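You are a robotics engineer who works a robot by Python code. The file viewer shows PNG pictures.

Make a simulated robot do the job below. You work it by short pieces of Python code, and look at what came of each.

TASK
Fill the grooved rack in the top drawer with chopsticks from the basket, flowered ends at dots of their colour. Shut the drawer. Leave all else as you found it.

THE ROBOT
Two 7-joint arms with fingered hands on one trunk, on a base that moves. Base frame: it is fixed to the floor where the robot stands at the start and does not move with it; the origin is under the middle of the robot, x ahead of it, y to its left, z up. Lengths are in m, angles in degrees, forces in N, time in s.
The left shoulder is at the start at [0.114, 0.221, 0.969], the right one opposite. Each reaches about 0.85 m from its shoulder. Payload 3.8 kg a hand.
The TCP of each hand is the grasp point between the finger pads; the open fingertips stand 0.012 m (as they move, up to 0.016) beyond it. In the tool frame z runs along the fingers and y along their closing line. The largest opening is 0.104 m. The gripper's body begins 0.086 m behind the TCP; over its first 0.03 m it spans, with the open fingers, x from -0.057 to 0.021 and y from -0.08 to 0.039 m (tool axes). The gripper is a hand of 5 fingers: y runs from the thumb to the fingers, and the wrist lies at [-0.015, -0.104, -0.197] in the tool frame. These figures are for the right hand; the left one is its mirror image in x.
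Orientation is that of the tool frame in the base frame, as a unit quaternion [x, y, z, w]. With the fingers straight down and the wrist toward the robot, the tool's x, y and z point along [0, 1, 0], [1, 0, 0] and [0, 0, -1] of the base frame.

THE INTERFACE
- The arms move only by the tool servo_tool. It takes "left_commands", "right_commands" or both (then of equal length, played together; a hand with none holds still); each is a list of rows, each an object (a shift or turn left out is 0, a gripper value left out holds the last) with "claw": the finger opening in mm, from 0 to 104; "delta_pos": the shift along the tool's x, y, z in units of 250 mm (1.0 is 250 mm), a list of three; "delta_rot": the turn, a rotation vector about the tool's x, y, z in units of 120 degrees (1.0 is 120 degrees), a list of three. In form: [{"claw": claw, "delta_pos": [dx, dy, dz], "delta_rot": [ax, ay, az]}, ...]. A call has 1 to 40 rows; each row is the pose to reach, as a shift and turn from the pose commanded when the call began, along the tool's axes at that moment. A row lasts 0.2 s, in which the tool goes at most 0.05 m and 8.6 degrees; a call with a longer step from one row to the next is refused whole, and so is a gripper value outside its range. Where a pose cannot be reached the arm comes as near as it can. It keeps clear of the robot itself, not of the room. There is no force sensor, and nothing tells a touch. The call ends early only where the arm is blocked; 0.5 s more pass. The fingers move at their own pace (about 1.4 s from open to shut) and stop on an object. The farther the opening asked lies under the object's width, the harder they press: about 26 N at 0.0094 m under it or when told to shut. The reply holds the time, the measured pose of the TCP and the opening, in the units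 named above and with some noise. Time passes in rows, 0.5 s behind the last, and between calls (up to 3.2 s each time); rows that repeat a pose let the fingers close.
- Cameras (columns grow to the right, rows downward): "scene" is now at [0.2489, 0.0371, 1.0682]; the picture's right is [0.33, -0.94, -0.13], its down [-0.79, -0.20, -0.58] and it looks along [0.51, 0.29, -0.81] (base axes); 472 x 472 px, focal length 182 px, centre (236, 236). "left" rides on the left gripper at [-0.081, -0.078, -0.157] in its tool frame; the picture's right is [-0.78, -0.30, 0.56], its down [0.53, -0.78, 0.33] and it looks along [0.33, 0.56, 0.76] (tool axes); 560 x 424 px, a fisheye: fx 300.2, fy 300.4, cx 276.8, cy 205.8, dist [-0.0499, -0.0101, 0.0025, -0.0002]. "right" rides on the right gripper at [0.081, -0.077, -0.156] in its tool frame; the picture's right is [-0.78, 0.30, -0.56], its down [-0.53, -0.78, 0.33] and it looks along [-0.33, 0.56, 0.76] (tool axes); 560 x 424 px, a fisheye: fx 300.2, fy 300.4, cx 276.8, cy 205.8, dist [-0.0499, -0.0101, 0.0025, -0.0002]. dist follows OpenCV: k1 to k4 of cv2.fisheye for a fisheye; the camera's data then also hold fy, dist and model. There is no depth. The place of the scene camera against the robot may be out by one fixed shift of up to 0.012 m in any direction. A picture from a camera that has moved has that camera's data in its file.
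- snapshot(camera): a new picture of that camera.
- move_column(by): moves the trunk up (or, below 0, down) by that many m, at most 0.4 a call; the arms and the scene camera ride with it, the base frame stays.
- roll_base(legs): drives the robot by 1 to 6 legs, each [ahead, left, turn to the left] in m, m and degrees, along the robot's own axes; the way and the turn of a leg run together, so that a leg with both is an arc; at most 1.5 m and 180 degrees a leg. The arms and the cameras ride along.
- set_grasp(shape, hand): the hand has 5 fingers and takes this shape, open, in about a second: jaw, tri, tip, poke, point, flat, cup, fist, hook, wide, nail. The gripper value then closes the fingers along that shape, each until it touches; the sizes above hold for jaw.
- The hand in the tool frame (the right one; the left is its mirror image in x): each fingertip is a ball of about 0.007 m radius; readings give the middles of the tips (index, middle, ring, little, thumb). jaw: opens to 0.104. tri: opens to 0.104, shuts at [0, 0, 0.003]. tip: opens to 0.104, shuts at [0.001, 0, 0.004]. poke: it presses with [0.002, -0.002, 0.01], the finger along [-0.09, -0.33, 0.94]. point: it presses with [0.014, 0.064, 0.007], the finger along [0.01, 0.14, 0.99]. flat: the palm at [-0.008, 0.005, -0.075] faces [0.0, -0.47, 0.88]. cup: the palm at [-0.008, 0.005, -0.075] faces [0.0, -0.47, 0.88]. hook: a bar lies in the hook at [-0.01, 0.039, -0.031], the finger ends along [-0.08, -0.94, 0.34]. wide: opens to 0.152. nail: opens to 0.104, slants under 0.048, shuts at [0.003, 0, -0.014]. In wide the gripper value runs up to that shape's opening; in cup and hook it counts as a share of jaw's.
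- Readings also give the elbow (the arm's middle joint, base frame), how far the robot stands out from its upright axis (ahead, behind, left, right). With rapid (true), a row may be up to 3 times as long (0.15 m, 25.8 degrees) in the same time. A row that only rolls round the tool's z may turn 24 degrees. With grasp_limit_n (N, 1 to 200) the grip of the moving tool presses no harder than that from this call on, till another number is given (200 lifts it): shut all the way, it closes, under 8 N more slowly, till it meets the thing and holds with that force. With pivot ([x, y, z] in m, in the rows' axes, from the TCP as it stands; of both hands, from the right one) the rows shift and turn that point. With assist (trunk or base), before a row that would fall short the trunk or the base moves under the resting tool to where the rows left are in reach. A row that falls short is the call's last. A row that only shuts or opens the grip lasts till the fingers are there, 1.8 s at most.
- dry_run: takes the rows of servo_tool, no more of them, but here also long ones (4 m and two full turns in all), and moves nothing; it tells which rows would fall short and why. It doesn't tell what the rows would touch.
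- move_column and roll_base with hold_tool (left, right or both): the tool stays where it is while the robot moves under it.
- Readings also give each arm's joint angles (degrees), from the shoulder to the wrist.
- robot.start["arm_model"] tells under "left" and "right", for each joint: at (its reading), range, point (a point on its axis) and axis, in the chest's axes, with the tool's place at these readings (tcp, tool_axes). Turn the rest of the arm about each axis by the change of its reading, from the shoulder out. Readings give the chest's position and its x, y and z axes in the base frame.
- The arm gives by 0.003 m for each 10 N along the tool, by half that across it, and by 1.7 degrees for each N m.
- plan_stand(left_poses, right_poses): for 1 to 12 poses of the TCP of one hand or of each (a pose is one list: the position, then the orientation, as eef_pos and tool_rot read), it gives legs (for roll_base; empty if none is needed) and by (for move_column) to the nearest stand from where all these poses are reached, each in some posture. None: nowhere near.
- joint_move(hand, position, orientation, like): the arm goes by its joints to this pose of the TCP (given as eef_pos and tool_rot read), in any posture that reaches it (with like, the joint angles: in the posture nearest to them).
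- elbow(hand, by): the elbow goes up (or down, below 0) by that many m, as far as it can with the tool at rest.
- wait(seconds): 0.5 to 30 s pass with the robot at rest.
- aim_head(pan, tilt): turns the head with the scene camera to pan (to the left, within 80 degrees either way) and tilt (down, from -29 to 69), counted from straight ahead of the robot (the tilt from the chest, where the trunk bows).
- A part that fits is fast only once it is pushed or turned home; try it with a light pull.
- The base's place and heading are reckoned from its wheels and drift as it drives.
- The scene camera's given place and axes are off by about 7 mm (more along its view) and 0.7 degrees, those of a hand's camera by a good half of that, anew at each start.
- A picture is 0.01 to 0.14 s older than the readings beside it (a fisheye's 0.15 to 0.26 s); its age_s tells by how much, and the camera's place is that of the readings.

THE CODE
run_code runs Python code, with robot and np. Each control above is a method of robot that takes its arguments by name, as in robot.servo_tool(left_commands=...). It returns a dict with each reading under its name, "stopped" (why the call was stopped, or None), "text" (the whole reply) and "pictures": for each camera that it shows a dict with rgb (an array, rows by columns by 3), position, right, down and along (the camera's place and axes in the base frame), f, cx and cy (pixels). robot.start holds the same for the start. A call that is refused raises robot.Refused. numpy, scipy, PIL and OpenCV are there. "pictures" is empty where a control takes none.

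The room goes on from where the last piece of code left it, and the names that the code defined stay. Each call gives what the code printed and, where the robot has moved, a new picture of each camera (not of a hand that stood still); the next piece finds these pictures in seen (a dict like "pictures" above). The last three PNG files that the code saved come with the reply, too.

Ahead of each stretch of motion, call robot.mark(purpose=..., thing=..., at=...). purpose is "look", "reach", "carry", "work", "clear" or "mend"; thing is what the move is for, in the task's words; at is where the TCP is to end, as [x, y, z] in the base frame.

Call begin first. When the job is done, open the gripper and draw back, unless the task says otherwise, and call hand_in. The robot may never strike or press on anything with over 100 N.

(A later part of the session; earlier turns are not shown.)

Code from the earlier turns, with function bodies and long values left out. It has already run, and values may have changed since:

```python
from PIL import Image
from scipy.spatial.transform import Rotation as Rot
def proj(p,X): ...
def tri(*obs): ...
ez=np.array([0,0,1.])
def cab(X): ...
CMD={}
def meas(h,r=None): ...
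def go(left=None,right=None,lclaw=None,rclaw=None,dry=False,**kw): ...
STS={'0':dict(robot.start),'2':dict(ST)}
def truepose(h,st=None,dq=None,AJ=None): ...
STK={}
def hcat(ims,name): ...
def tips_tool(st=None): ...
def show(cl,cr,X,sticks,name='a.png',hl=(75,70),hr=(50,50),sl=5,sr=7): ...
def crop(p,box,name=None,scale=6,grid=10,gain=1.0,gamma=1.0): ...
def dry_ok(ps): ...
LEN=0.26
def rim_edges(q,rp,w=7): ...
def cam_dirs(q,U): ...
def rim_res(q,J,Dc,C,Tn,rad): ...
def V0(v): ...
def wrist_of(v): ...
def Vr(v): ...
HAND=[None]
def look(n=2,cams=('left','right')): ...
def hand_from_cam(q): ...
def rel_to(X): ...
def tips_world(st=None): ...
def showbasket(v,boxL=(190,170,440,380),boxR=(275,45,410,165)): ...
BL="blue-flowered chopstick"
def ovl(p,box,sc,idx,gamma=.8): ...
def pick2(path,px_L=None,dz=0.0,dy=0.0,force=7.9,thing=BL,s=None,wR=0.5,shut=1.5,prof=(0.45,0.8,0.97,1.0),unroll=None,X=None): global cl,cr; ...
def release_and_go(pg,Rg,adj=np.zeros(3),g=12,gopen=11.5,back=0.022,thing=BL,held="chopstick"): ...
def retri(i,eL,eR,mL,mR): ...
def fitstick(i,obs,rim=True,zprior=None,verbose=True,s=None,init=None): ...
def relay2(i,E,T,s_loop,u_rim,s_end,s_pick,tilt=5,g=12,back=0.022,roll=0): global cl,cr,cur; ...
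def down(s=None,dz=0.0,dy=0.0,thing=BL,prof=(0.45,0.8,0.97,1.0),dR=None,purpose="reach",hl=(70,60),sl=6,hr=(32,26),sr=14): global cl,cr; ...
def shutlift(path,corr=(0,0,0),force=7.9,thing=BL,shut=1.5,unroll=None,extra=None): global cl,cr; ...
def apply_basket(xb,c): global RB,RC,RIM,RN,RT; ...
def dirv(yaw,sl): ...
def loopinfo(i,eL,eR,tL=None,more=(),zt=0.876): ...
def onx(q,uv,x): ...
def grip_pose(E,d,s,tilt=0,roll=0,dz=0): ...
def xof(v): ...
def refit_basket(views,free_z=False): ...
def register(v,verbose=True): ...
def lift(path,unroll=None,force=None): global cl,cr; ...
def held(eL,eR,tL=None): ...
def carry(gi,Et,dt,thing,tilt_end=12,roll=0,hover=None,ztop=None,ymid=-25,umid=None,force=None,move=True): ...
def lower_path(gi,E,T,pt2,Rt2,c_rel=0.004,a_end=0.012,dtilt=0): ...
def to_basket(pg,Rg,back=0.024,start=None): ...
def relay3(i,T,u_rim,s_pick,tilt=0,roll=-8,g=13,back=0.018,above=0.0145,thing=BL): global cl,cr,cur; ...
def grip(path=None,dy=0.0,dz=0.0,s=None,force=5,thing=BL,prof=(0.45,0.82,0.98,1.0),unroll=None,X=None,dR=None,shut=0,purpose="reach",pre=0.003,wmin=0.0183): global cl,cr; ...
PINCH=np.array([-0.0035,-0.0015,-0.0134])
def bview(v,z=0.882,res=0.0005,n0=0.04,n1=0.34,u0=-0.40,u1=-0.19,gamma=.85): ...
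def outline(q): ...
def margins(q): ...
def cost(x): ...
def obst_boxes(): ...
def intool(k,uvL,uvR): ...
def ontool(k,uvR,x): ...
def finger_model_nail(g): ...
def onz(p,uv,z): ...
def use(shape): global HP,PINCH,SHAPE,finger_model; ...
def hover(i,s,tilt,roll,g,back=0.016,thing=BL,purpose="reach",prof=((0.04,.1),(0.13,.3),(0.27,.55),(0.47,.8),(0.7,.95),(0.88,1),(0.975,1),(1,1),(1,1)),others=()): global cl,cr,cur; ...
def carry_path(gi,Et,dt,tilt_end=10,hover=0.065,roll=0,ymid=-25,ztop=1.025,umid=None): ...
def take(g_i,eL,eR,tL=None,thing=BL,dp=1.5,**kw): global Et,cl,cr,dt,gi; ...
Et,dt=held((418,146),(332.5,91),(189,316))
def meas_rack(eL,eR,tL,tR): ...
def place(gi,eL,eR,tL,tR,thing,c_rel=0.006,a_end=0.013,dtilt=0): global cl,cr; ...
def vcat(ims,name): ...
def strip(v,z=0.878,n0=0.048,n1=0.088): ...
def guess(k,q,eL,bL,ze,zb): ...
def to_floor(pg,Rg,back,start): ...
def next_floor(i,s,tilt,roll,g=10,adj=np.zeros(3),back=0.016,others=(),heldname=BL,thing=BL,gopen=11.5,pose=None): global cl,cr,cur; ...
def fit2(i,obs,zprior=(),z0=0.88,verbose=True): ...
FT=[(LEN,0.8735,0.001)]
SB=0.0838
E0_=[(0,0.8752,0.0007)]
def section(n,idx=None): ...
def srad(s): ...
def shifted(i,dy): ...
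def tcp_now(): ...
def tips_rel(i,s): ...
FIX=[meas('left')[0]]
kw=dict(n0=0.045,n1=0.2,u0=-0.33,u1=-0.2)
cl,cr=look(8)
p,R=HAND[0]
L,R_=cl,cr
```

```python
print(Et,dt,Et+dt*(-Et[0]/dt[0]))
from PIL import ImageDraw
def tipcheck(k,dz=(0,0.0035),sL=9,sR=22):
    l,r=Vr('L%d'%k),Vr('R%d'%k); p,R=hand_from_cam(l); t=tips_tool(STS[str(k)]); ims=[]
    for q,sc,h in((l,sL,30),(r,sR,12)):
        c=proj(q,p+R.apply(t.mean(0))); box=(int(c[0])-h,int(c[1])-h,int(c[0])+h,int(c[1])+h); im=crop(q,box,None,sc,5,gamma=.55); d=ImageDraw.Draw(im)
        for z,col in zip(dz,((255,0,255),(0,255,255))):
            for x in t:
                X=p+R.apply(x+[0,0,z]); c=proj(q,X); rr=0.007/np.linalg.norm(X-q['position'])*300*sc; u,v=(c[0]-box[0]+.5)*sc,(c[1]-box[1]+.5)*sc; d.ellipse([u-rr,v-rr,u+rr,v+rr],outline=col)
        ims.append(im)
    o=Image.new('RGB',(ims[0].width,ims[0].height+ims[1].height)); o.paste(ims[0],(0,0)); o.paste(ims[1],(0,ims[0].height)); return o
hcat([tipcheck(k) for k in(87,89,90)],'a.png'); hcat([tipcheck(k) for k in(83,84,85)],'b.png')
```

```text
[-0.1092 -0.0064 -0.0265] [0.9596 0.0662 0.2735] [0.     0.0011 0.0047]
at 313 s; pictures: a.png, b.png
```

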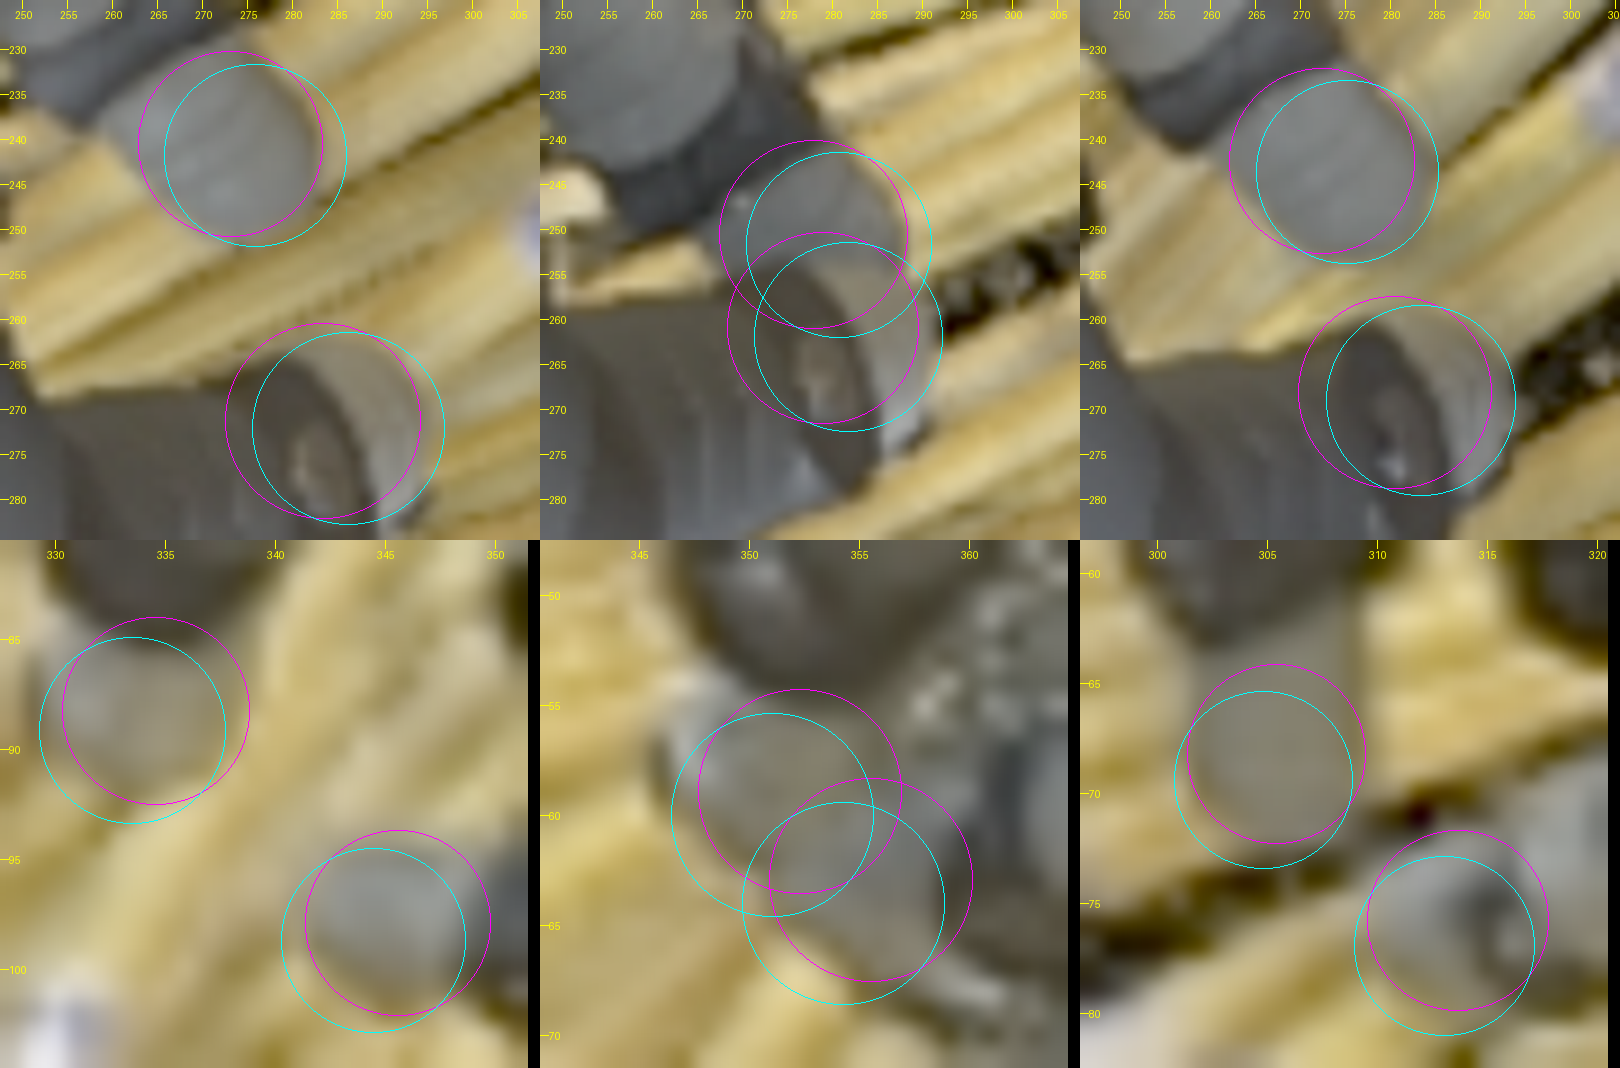

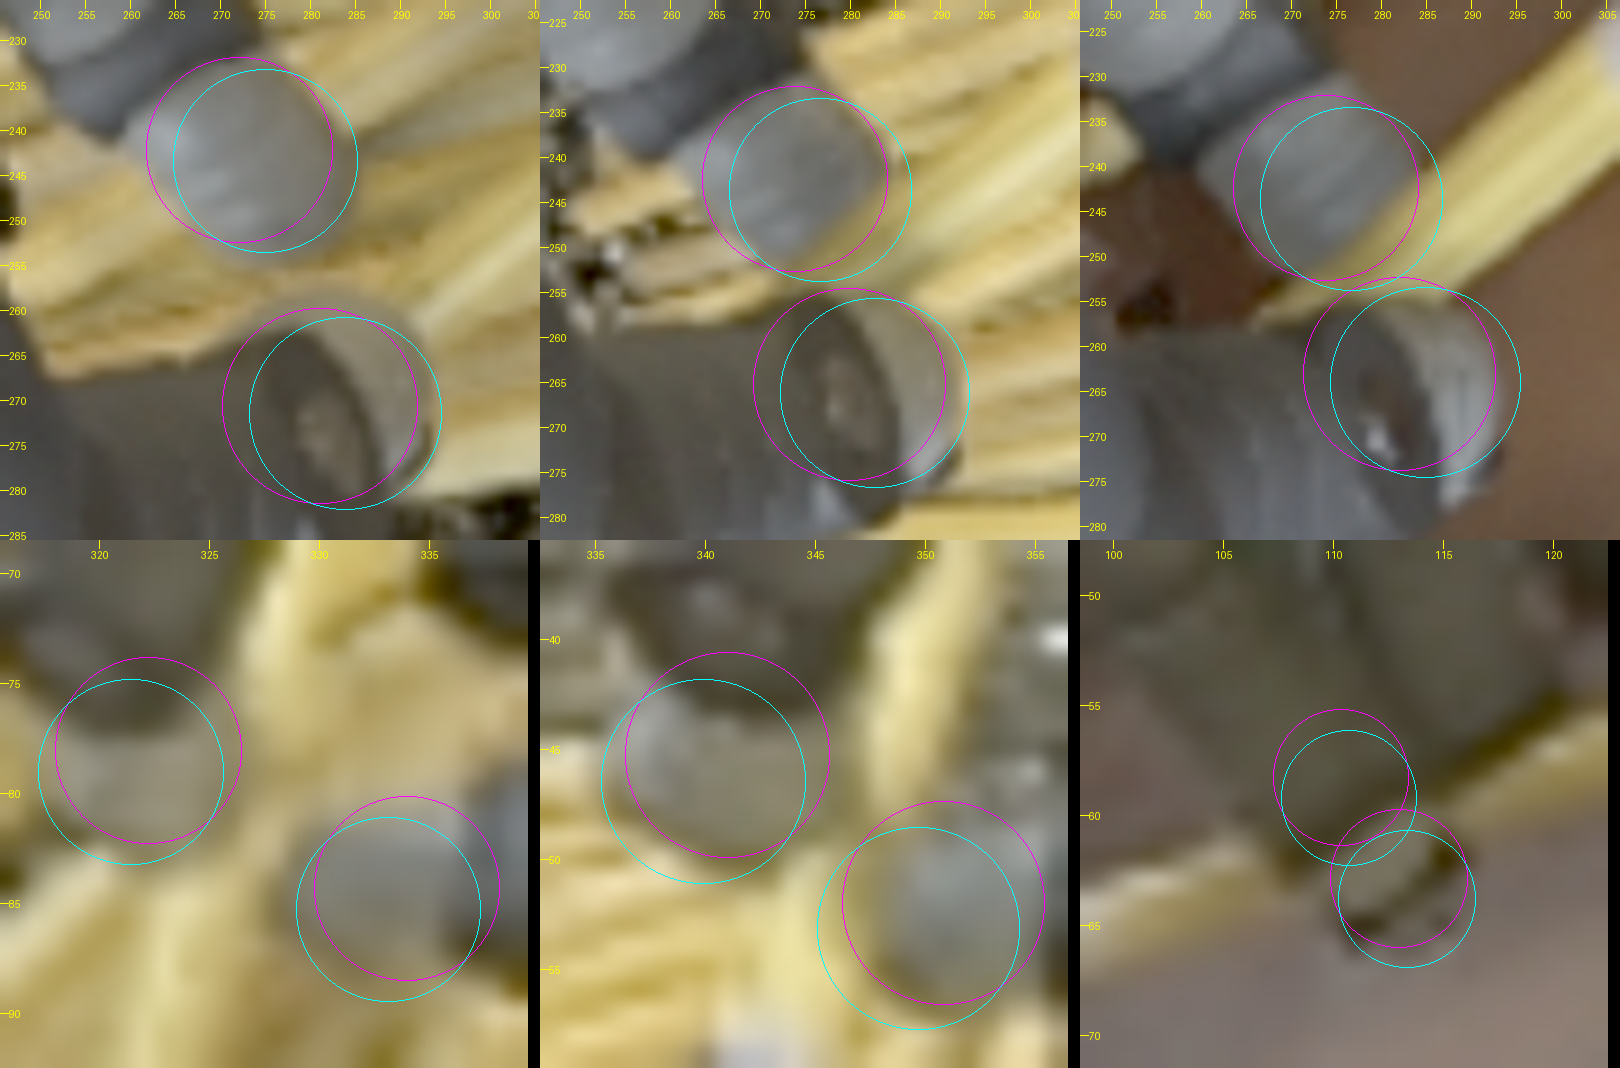

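```python
hcat([tipcheck(k) for k in(90,91,93)],'a.png')
for k in (90,91,92,93):
    p,R=hand_from_cam(Vr('L%d'%k)); print(k,np.round(cab(p),4),np.round(cab(np.array(STS[str(k)]['left_eef_pos'])),4),np.round(cab(truepose('left',STS[str(k)])[0]),4),STS[str(k)]['clock'])
```

```text
90 [ 0.1591 -0.2627  0.8961] [ 0.1599 -0.2643  0.896 ] [ 0.1609 -0.263   0.8959] 304.9
91 [ 0.1599 -0.2607  0.8922] [ 0.1603 -0.2631  0.8921] [ 0.1613 -0.2618  0.892 ] 306.0
92 [ 0.1599 -0.2606  0.8921] [ 0.1603 -0.2631  0.8921] [ 0.1613 -0.2618  0.892 ] 306.0
93 [ 0.1599 -0.2606  0.8921] [ 0.1603 -0.2631  0.8921] [ 0.1613 -0.2618  0.892 ] 306.0
at 313 s; pictures: a.png
```

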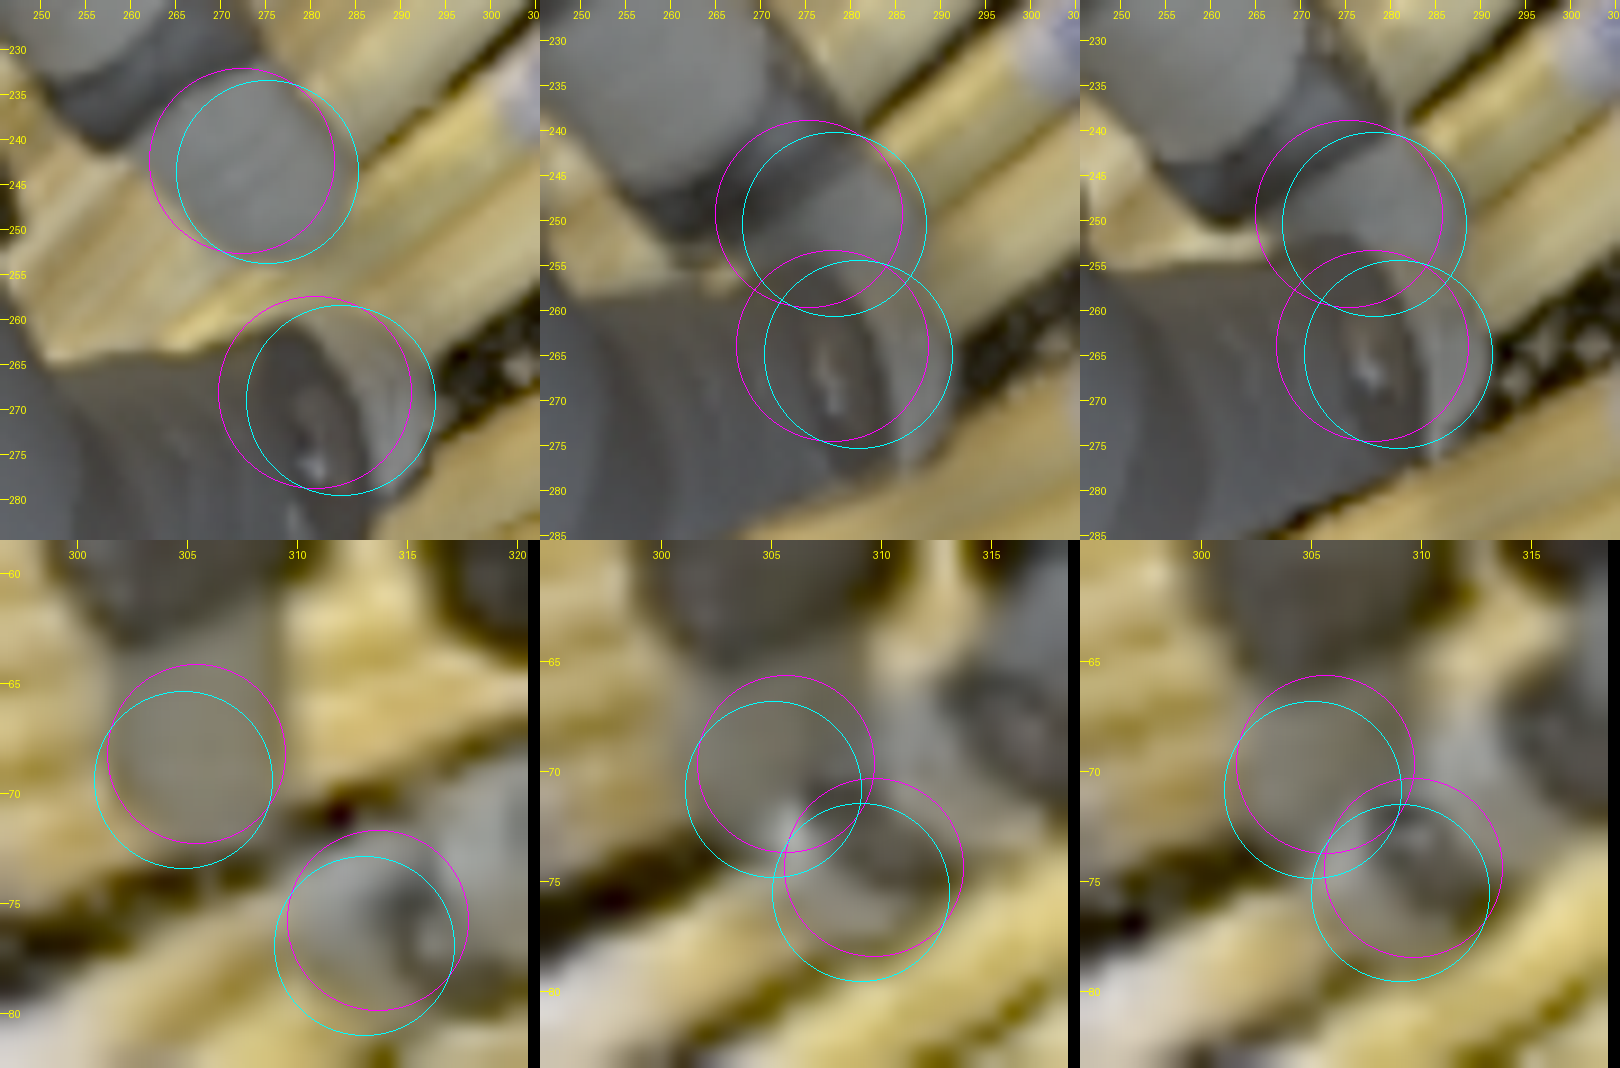

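```python
def at(i,s,h,dy=0.0,R=None):
    """command that puts the pinch point h mm over the basket floor above stick i at s, dy mm to its right"""
    E,d=STK[i]; side=np.cross(ez,d); side/=np.linalg.norm(side); X=E+d*s-side*dy/1000; X=np.array([X[0],X[1],0.871+h/1000])
    pt,Rt=tcp_now(); p0,R0=CMD['left']; dR=Rot.identity() if R is None else R*Rt.inv()
    return p0+(X-(dR*Rt).apply(PINCH)-pt),dR*R0
def pinch_h(): p,R=tcp_now(); return ((p+R.apply(PINCH))[2]-0.871)*1000
def peek(i,s,others=(),n=3):
    global cl,cr,FIX
    cl,cr=look(n); FIX=[meas('left')[0]]; X=STK[i][0]+STK[i][1]*s
    show(cl,cr,X,[STK[j] for j in (i,)+tuple(others)],hl=(85,80),sl=5.4,hr=(38,36),sr=12); print('rel',rel_to(X),'pinch h %.1f'%pinch_h(),tips_rel(i,s))
print(pinch_h()); cur=dict(i=30,s=0.106,tilt=13,roll=4,g=9)
p0,R0=CMD['left']; a=at(30,0.106,19.5)
ps=[(p0+ez*0.003,R0),(a[0]*0.7+p0*0.3+ez*0.0015,R0),at(30,0.106,18.5),at(30,0.106,16),at(30,0.106,14.5),at(30,0.106,13),at(30,0.106,12),at(30,0.106,11.5)]
robot.mark(purpose="reach",thing=BL,at=list(ps[-1][0]))
go(left=ps,lclaw=[None]*5+[9]*3); print(tips_tool()); peek(30,0.106,(29,23))
```

```text
16.873983023873997
t 314.9 stopped None
  left [0.7251, 0.1415, 0.8895] [0.973, 0.196, 0.119, 0.014] gap 0.0155 q [46.2, 20.2, -15.8, 51.8, 57.9, -63.9, -71.4] elb [0.3245, 0.2669, 1.0846]
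  right [0.4717, -0.1023, 1.0184] [0.402, 0.91, -0.034, -0.091] gap 0.1038 q [83.4, 44.1, -86.6, 109.1, -97.6, 59.4, -162.7] elb [0.2395, -0.4477, 1.2294]
  err left [0.9148 0.5785 3.6154] 0.34
[[-0.0014  0.012   0.004 ]
 [ 0.0013 -0.0144  0.0031]]
L94 rim 24 0.11 dots 0 0.00 tcp shift [-2.2  1.  -0.4]
R94 rim 89 0.37 dots 20 0.14 tcp shift [-2.6  0.4 -0.1]
rel [ 0.0001 -0.0006  0.0063] pinch h 12.4 [(13.0, 13.3), (-13.5, 13.0)]
at 316 s; pictures: scene, left, a.png
```

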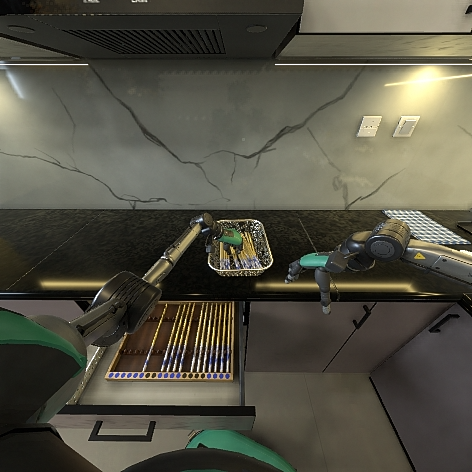

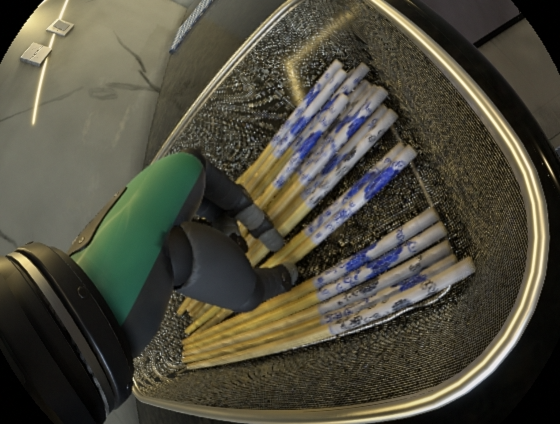

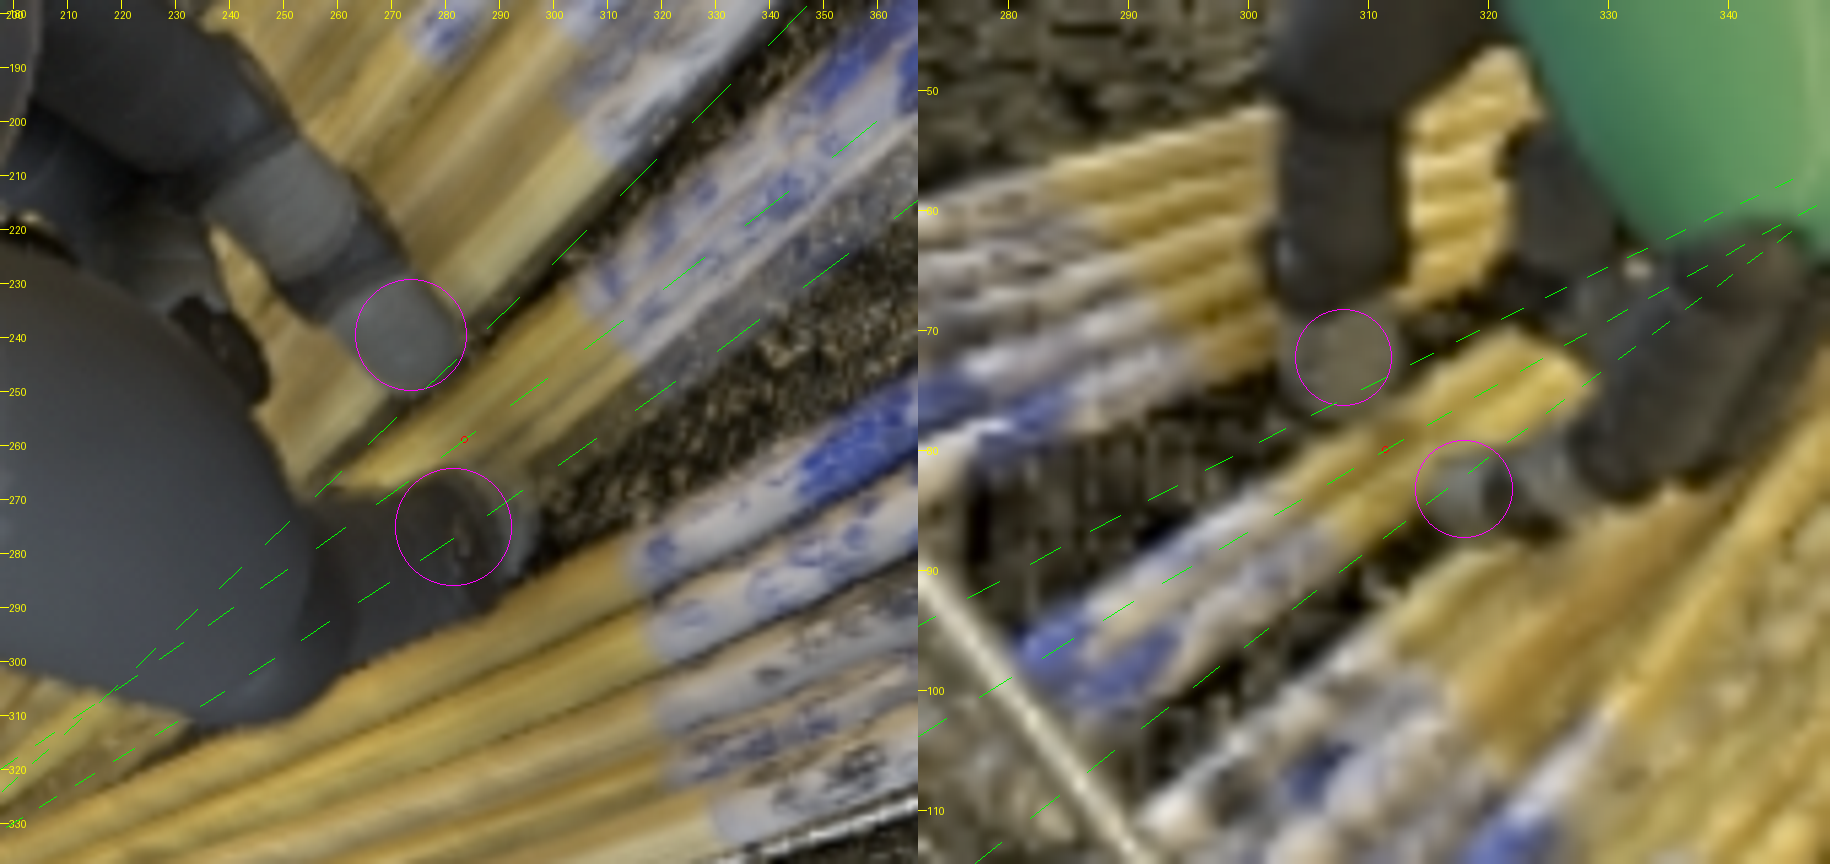

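```python
cl,cr=look(4)
hcat([crop(cl,(225,110,450,335),None,4.6,10,gamma=.7),crop(cr,(270,45,360,130),None,10.5,10,gamma=.7)],'a.png')
kw=dict(n0=0.045,n1=0.33,u0=-0.39,u1=-0.2)
hcat([bview(v,0.878,0.0003,**kw) for v in('L95','R95')],'b.png')
```

```text
L95 rim 24 0.11 dots 0 0.00 tcp shift [-2.2  1.1 -0.5]
R95 rim 89 0.37 dots 20 0.14 tcp shift [-2.6  0.4 -0.1]
at 316 s; pictures: a.png, b.png
```

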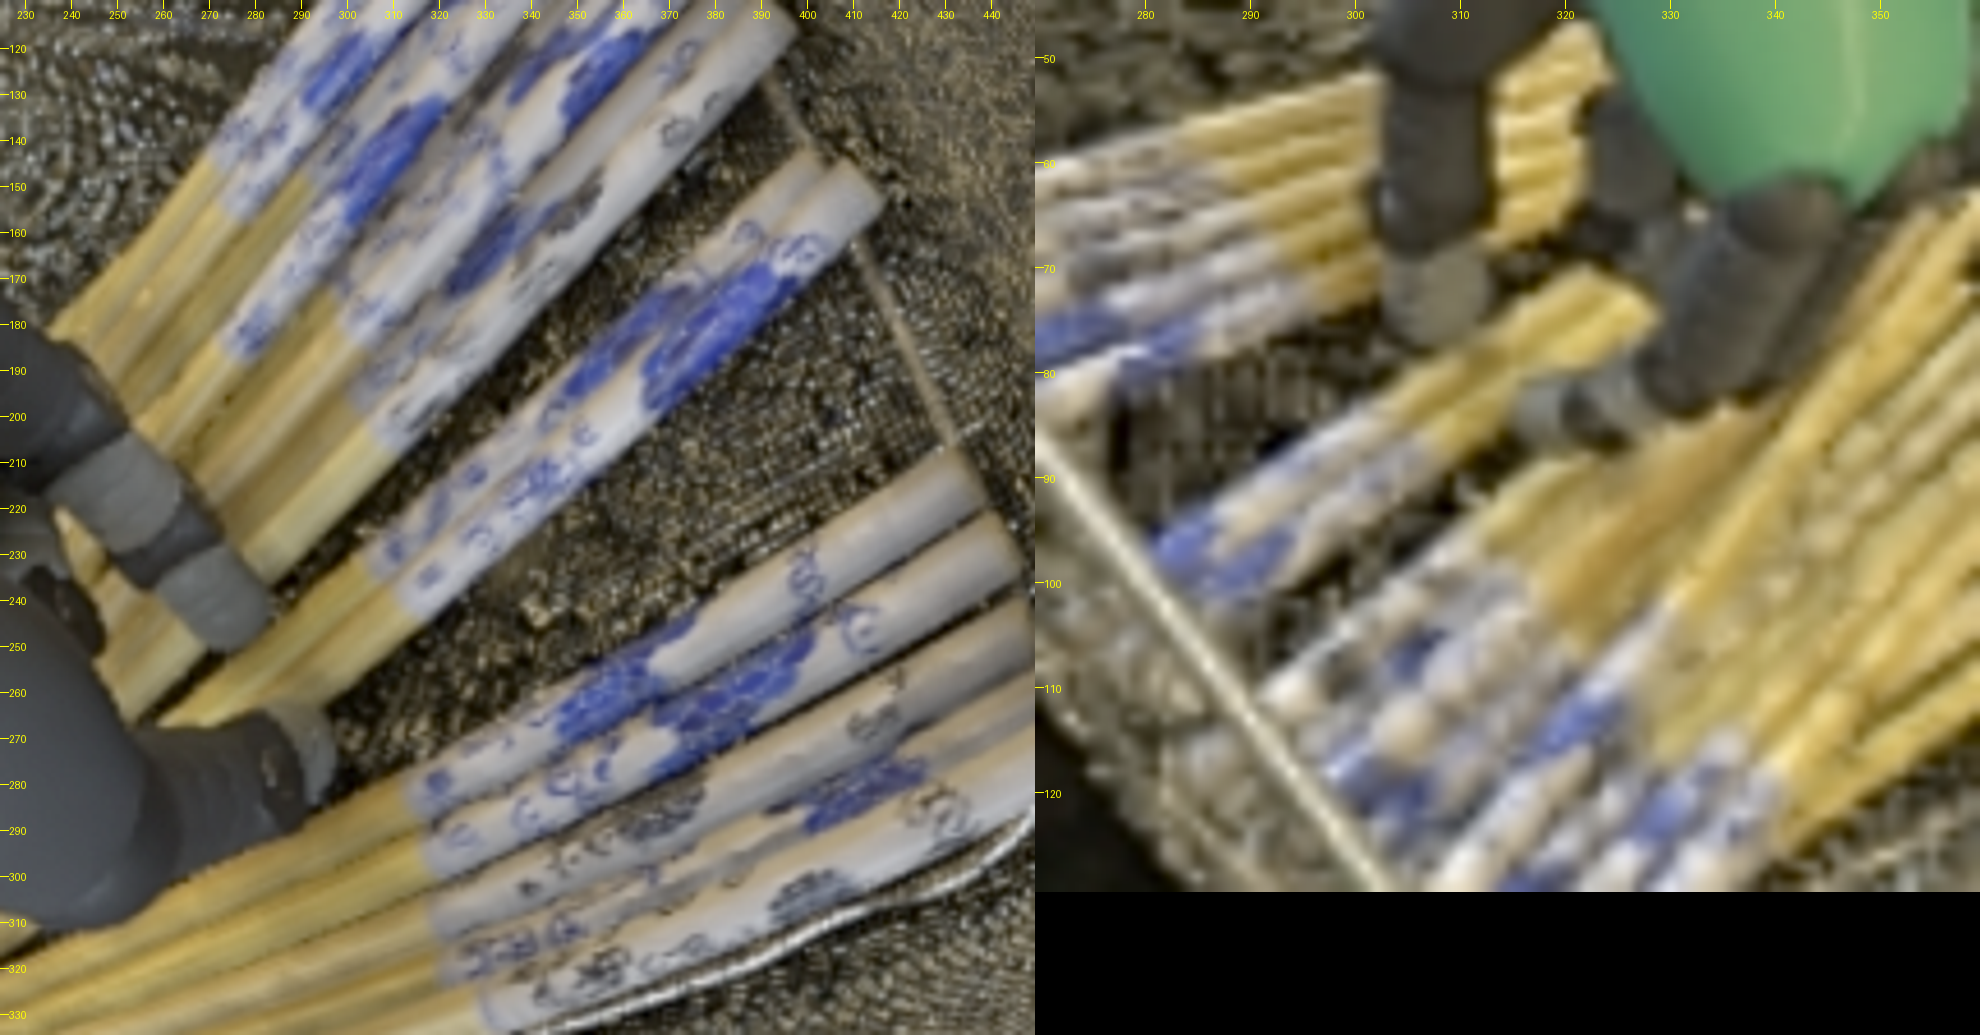

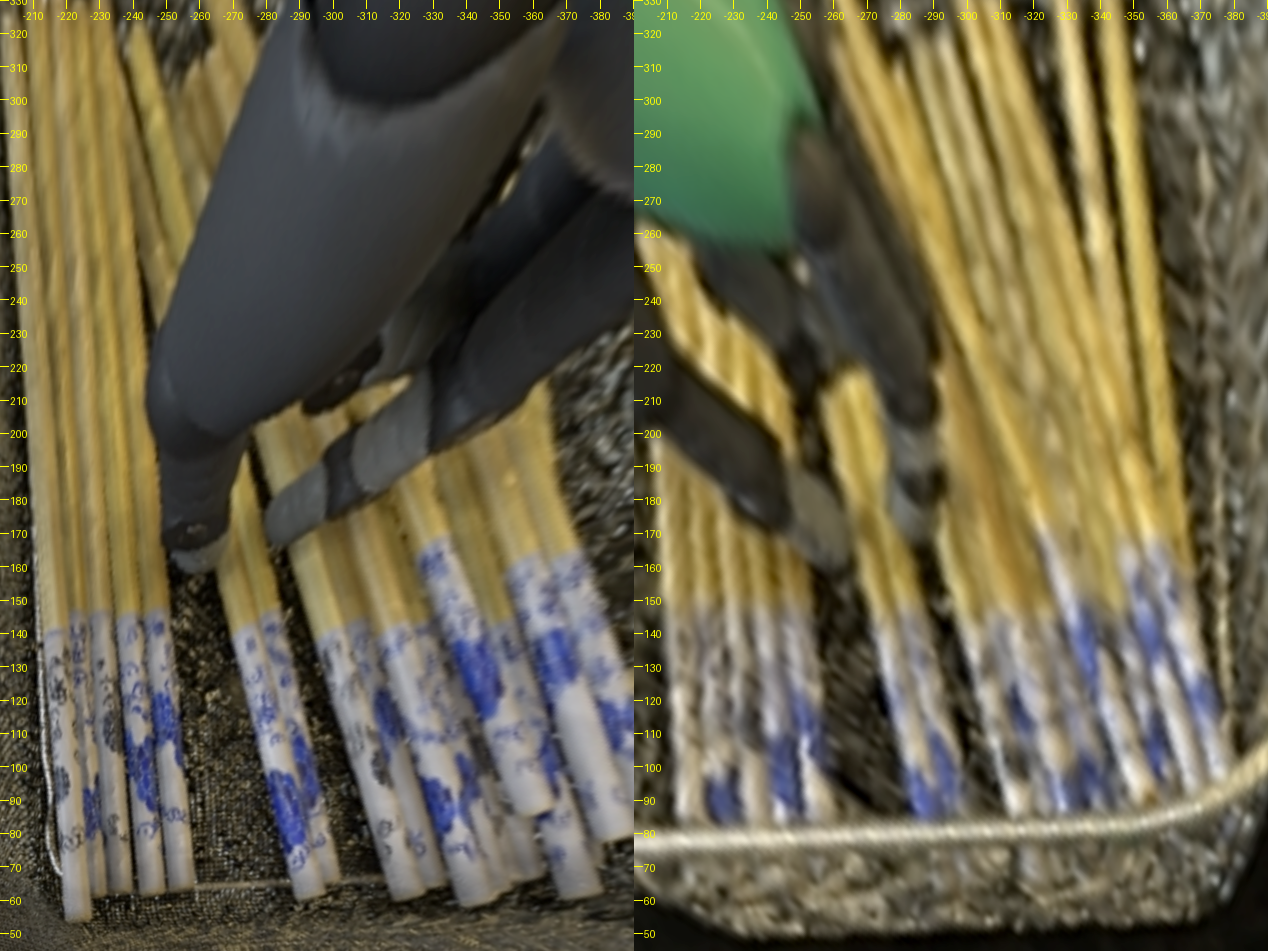

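```python
L,R_=cl,cr
fit2(29,[(L,412,149,0),(L,313.5,241,SB),(R_,303.7,82.7,SB),(L,298,254.5,None),(R_,321,72,None)],[(LEN,0.8755,0.0025)])
fit2(30,[(L,402.5,145.5,0),(L,305.5,233.7,SB),(R_,307.5,87,SB),(R_,325,75.3,None),(L,270,263.5,None)],E0_+[(LEN,0.882,0.002)])
fit2(23,[(L,394.5,112.5,0),(L,307.5,204.5,SB),(R_,312,95,SB),(L,258,256,None)],FT)
section(0.165,[31,32,29,30,23]); section(0.172,[31,32,29,30,23])
ovl(cl,(225,110,450,335),6,[29,30,23,31]).save('a.png')
print(tips_rel(30,0.106))
```

```text
29 E [ 0.0609 -0.2927  0.8787] band [ 0.1425 -0.2737  0.877 ] tip [ 0.3141 -0.2339  0.8733] yaw 13.1 chi 2.9
30 E [ 0.0659 -0.3009  0.8746] band [ 0.1476 -0.2822  0.8756] tip [ 0.3193 -0.2428  0.8777] yaw 12.9 chi 2.2
23 E [ 0.0607 -0.3228  0.8778] band [ 0.1413 -0.3     0.8764] tip [ 0.3108 -0.2519  0.8735] yaw 15.8 chi 2.4
n 0.165 32:-239.0/6.9  31:-246.2/6.0  29:-268.5/5.5  30:-278.2/4.8  23:-293.2/5.0
n 0.172 32:-238.3/7.1  31:-245.7/6.2  29:-266.9/5.3  30:-276.6/4.9  23:-291.3/4.9
[(7.0, 13.2), (-19.3, 12.8)]
at 316 s; pictures: a.png
```

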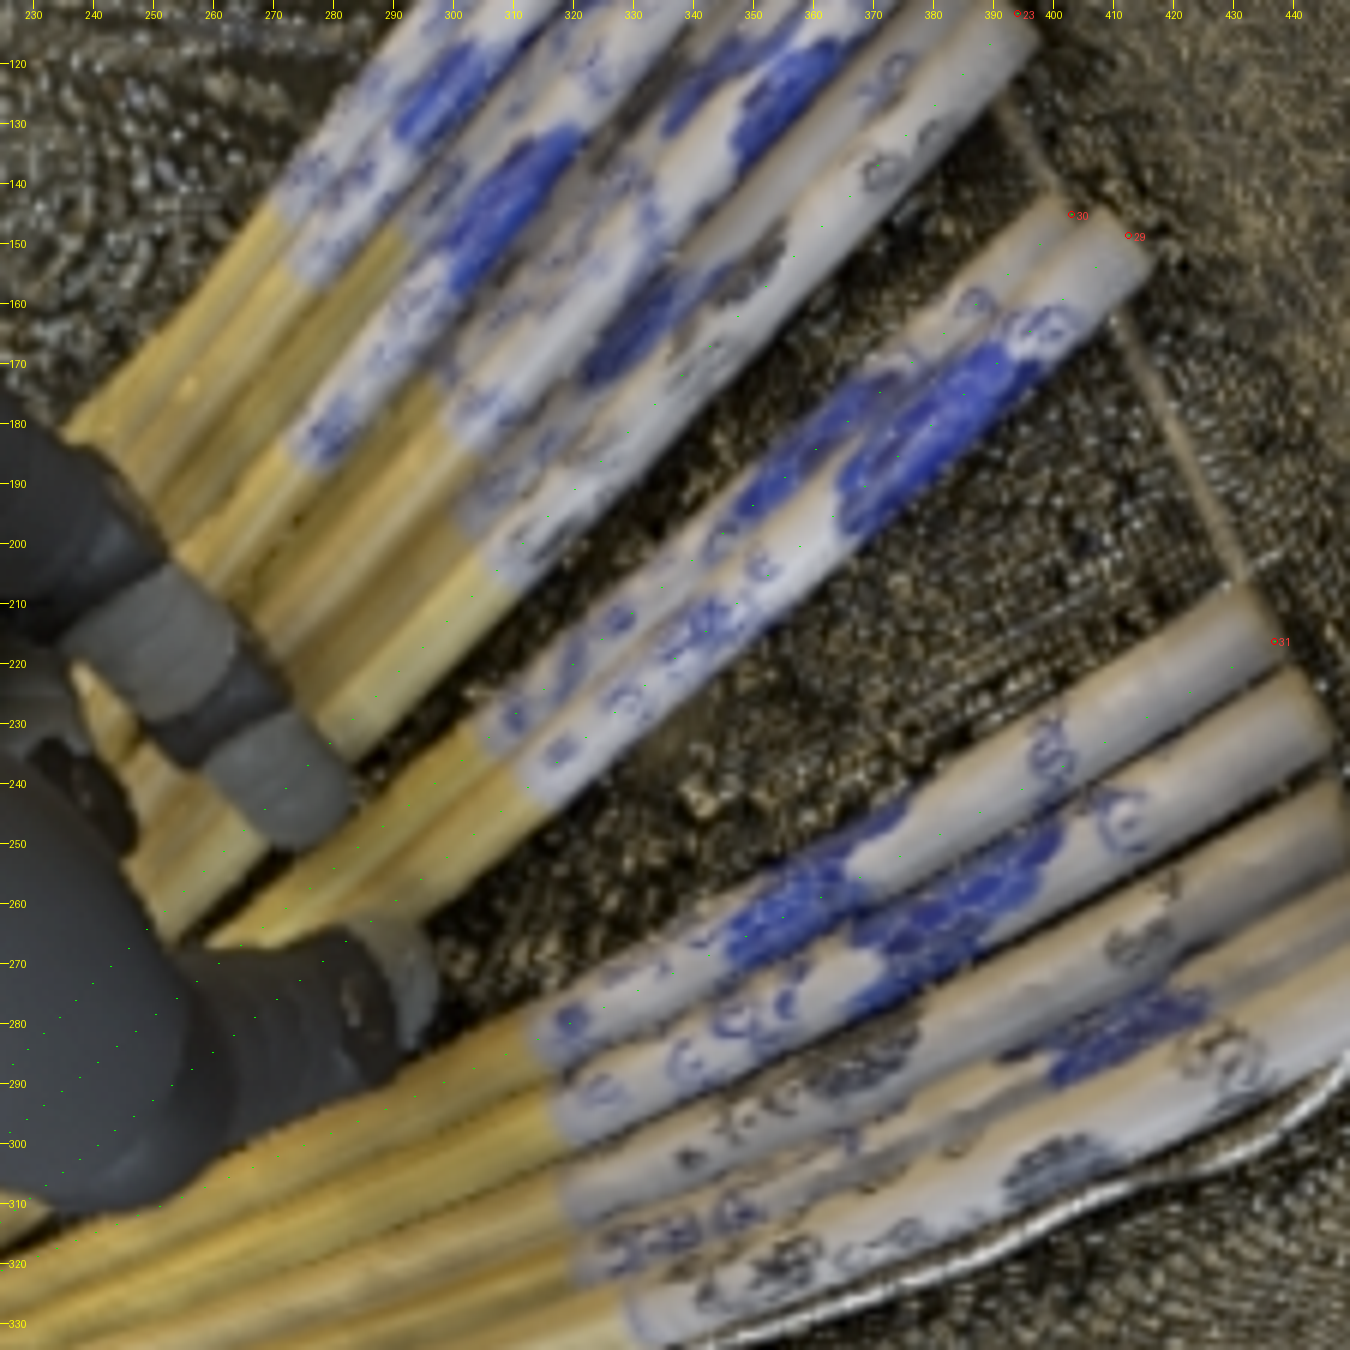

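```python
def tipn(which,g): return np.array([-0.0006,g/2000+0.0066,0.0038]) if which=='index' else np.array([0.0003,-g/2000-0.0080,0.0028])
def fpose(i,s,which,dy,h,roll,g,tilt=13):
    E,d=STK[i]; side=np.cross(ez,d); side/=np.linalg.norm(side); X=E+d*s-side*dy/1000; X=np.array([X[0],X[1],0.871+h/1000])
    R=grip_pose(E,d,s,tilt,roll)[1]; t=PINCH if which=='pinch' else tipn(which,g)
    pt,Rt=tcp_now(); pm,Rm=meas('left'); p0,R0=CMD['left']
    return pm+OFF[0]+(X-R.apply(t)-pt),R*Rt.inv()*R0
def lowest(ps,g):
    pt,Rt=tcp_now(); pm=meas('left')[0]; p0,R0=CMD['left']
    for p,R in ps:
        P=p-OFF[0]-pm+pt; Rr=R*R0.inv()*Rt; print('  ',[np.round((cab(P+Rr.apply(tipn(w,g)))-[0,0,0.871])*1000,1).tolist() for w in('thumb','index')],round(float(np.degrees((R*R0.inv()).magnitude())),1))
OFF=[np.array([-0.0012,-0.0006,-0.0015])]   # command minus measured, in free air
s1=0.112
ps=[fpose(29,s1,'thumb',-9.5,18.5,7,9),fpose(29,s1,'thumb',-5,22,14,9),fpose(29,s1,'thumb',2,20.5,20,9),fpose(29,s1,'thumb',3.5,16.5,20,9),fpose(29,s1,'thumb',3,14.3,20,9),
    fpose(29,s1,'thumb',-2,14.3,20,9),fpose(29,s1,'thumb',-8,16.5,20,9),fpose(29,s1,'thumb',-11,21.5,17,9),fpose(29,s1,'thumb',-7,22.5,10.5,9),fpose(30,0.106,'pinch',0,20.5,4,9),fpose(30,0.106,'pinch',0,20,4,9),fpose(30,0.106,'pinch',0,20,4,9)]
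lowest(ps,9)
if dry_ok(ps):
    robot.mark(purpose="reach",thing=BL,at=list(ps[-1][0])); go(left=ps); print(tips_tool()); peek(30,0.106,(29,23))
```

```text
[[167.8, -258.1, 18.5], [172.6, -281.2, 20.2]] 4.0
   [[168.8, -262.5, 22.0], [173.5, -285.2, 26.6]] 10.4
   [[170.4, -269.3, 20.5], [175.0, -291.4, 27.5]] 16.2
   [[170.7, -270.8, 16.5], [175.4, -292.9, 23.5]] 16.2
   [[170.6, -270.3, 14.3], [175.3, -292.4, 21.3]] 16.2
   [[169.5, -265.4, 14.3], [174.1, -287.5, 21.3]] 16.2
   [[168.1, -259.6, 16.5], [172.8, -281.7, 23.5]] 16.2
   [[167.5, -256.6, 21.5], [172.1, -279.1, 27.3]] 13.3
   [[168.4, -260.5, 22.5], [173.1, -283.5, 25.6]] 7.0
   [[167.1, -265.6, 21.2], [171.7, -288.8, 21.7]] 2.3
   [[167.1, -265.6, 20.7], [171.7, -288.8, 21.2]] 2.3
   [[167.1, -265.6, 20.7], [171.7, -288.8, 21.2]] 2.3
t 318.4 stopped None
  left [0.7283, 0.1359, 0.8982] [0.969, 0.214, 0.119, 0.012] gap 0.007 q [46.0, 20.1, -16.2, 53.9, 56.2, -63.5, -67.3] elb [0.3251, 0.2671, 1.0859]
  right [0.472, -0.1021, 1.0184] [0.402, 0.91, -0.034, -0.091] gap 0.1038 q [83.4, 44.1, -86.6, 109.1, -97.6, 59.4, -162.7] elb [0.2395, -0.4477, 1.2294]
  err left [1.9743 0.2002 2.4771] 0.34
[[-0.0012  0.0113  0.005 ]
 [ 0.0005 -0.0126  0.0031]]
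L96 rim 23 0.11 dots 0 0.00 tcp shift [-2.5  0.8  0.4]
R96 rim 89 0.42 dots 20 0.16 tcp shift [-2.6  0.2 -0. ]
rel [-0.0047 -0.0012  0.0173] pinch h 22.8 [(12.0, 22.8), (-12.0, 23.2)]
at 318 s; pictures: scene, left, a.png
```

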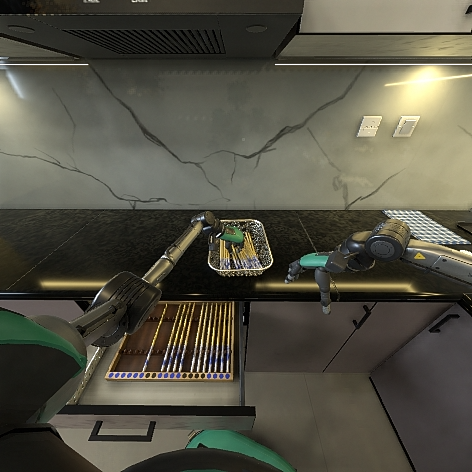

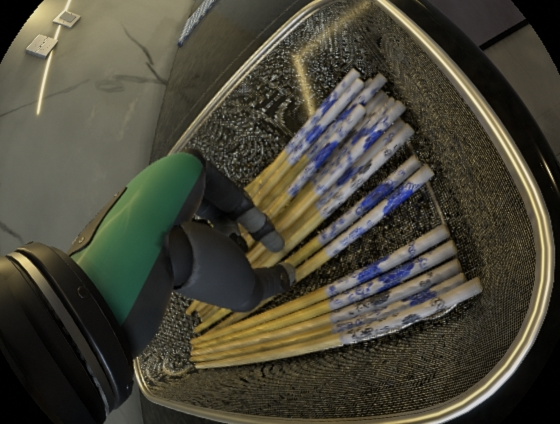

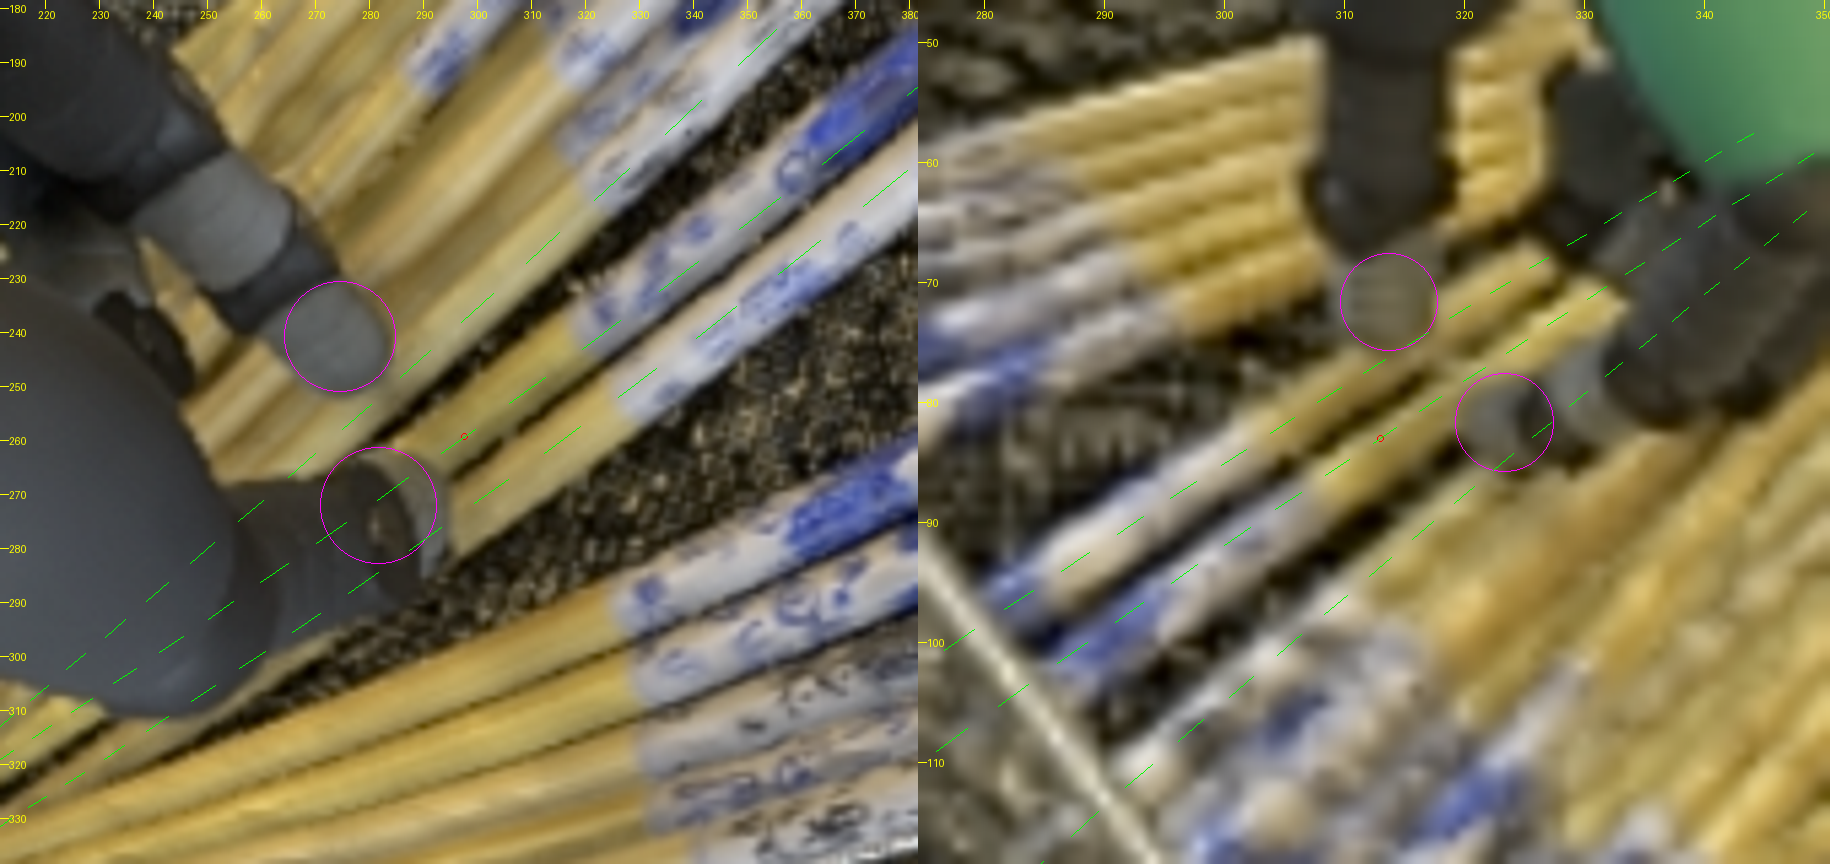

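```python
cl,cr=look(5); FIX=[meas('left')[0]]
hcat([crop(cl,(280,115,490,330),None,5,10,gamma=.7),crop(cr,(275,55,345,120),None,13,5,gamma=.7)],'a.png')
crop(cl,(175,270,285,380),'b.png',9,10,gamma=.7)
```

```text
L97 rim 25 0.10 dots 0 0.00 tcp shift [-2.5  0.8  0.4]
R97 rim 89 0.42 dots 20 0.16 tcp shift [-2.6  0.2 -0. ]
at 318 s; pictures: a.png, b.png
```

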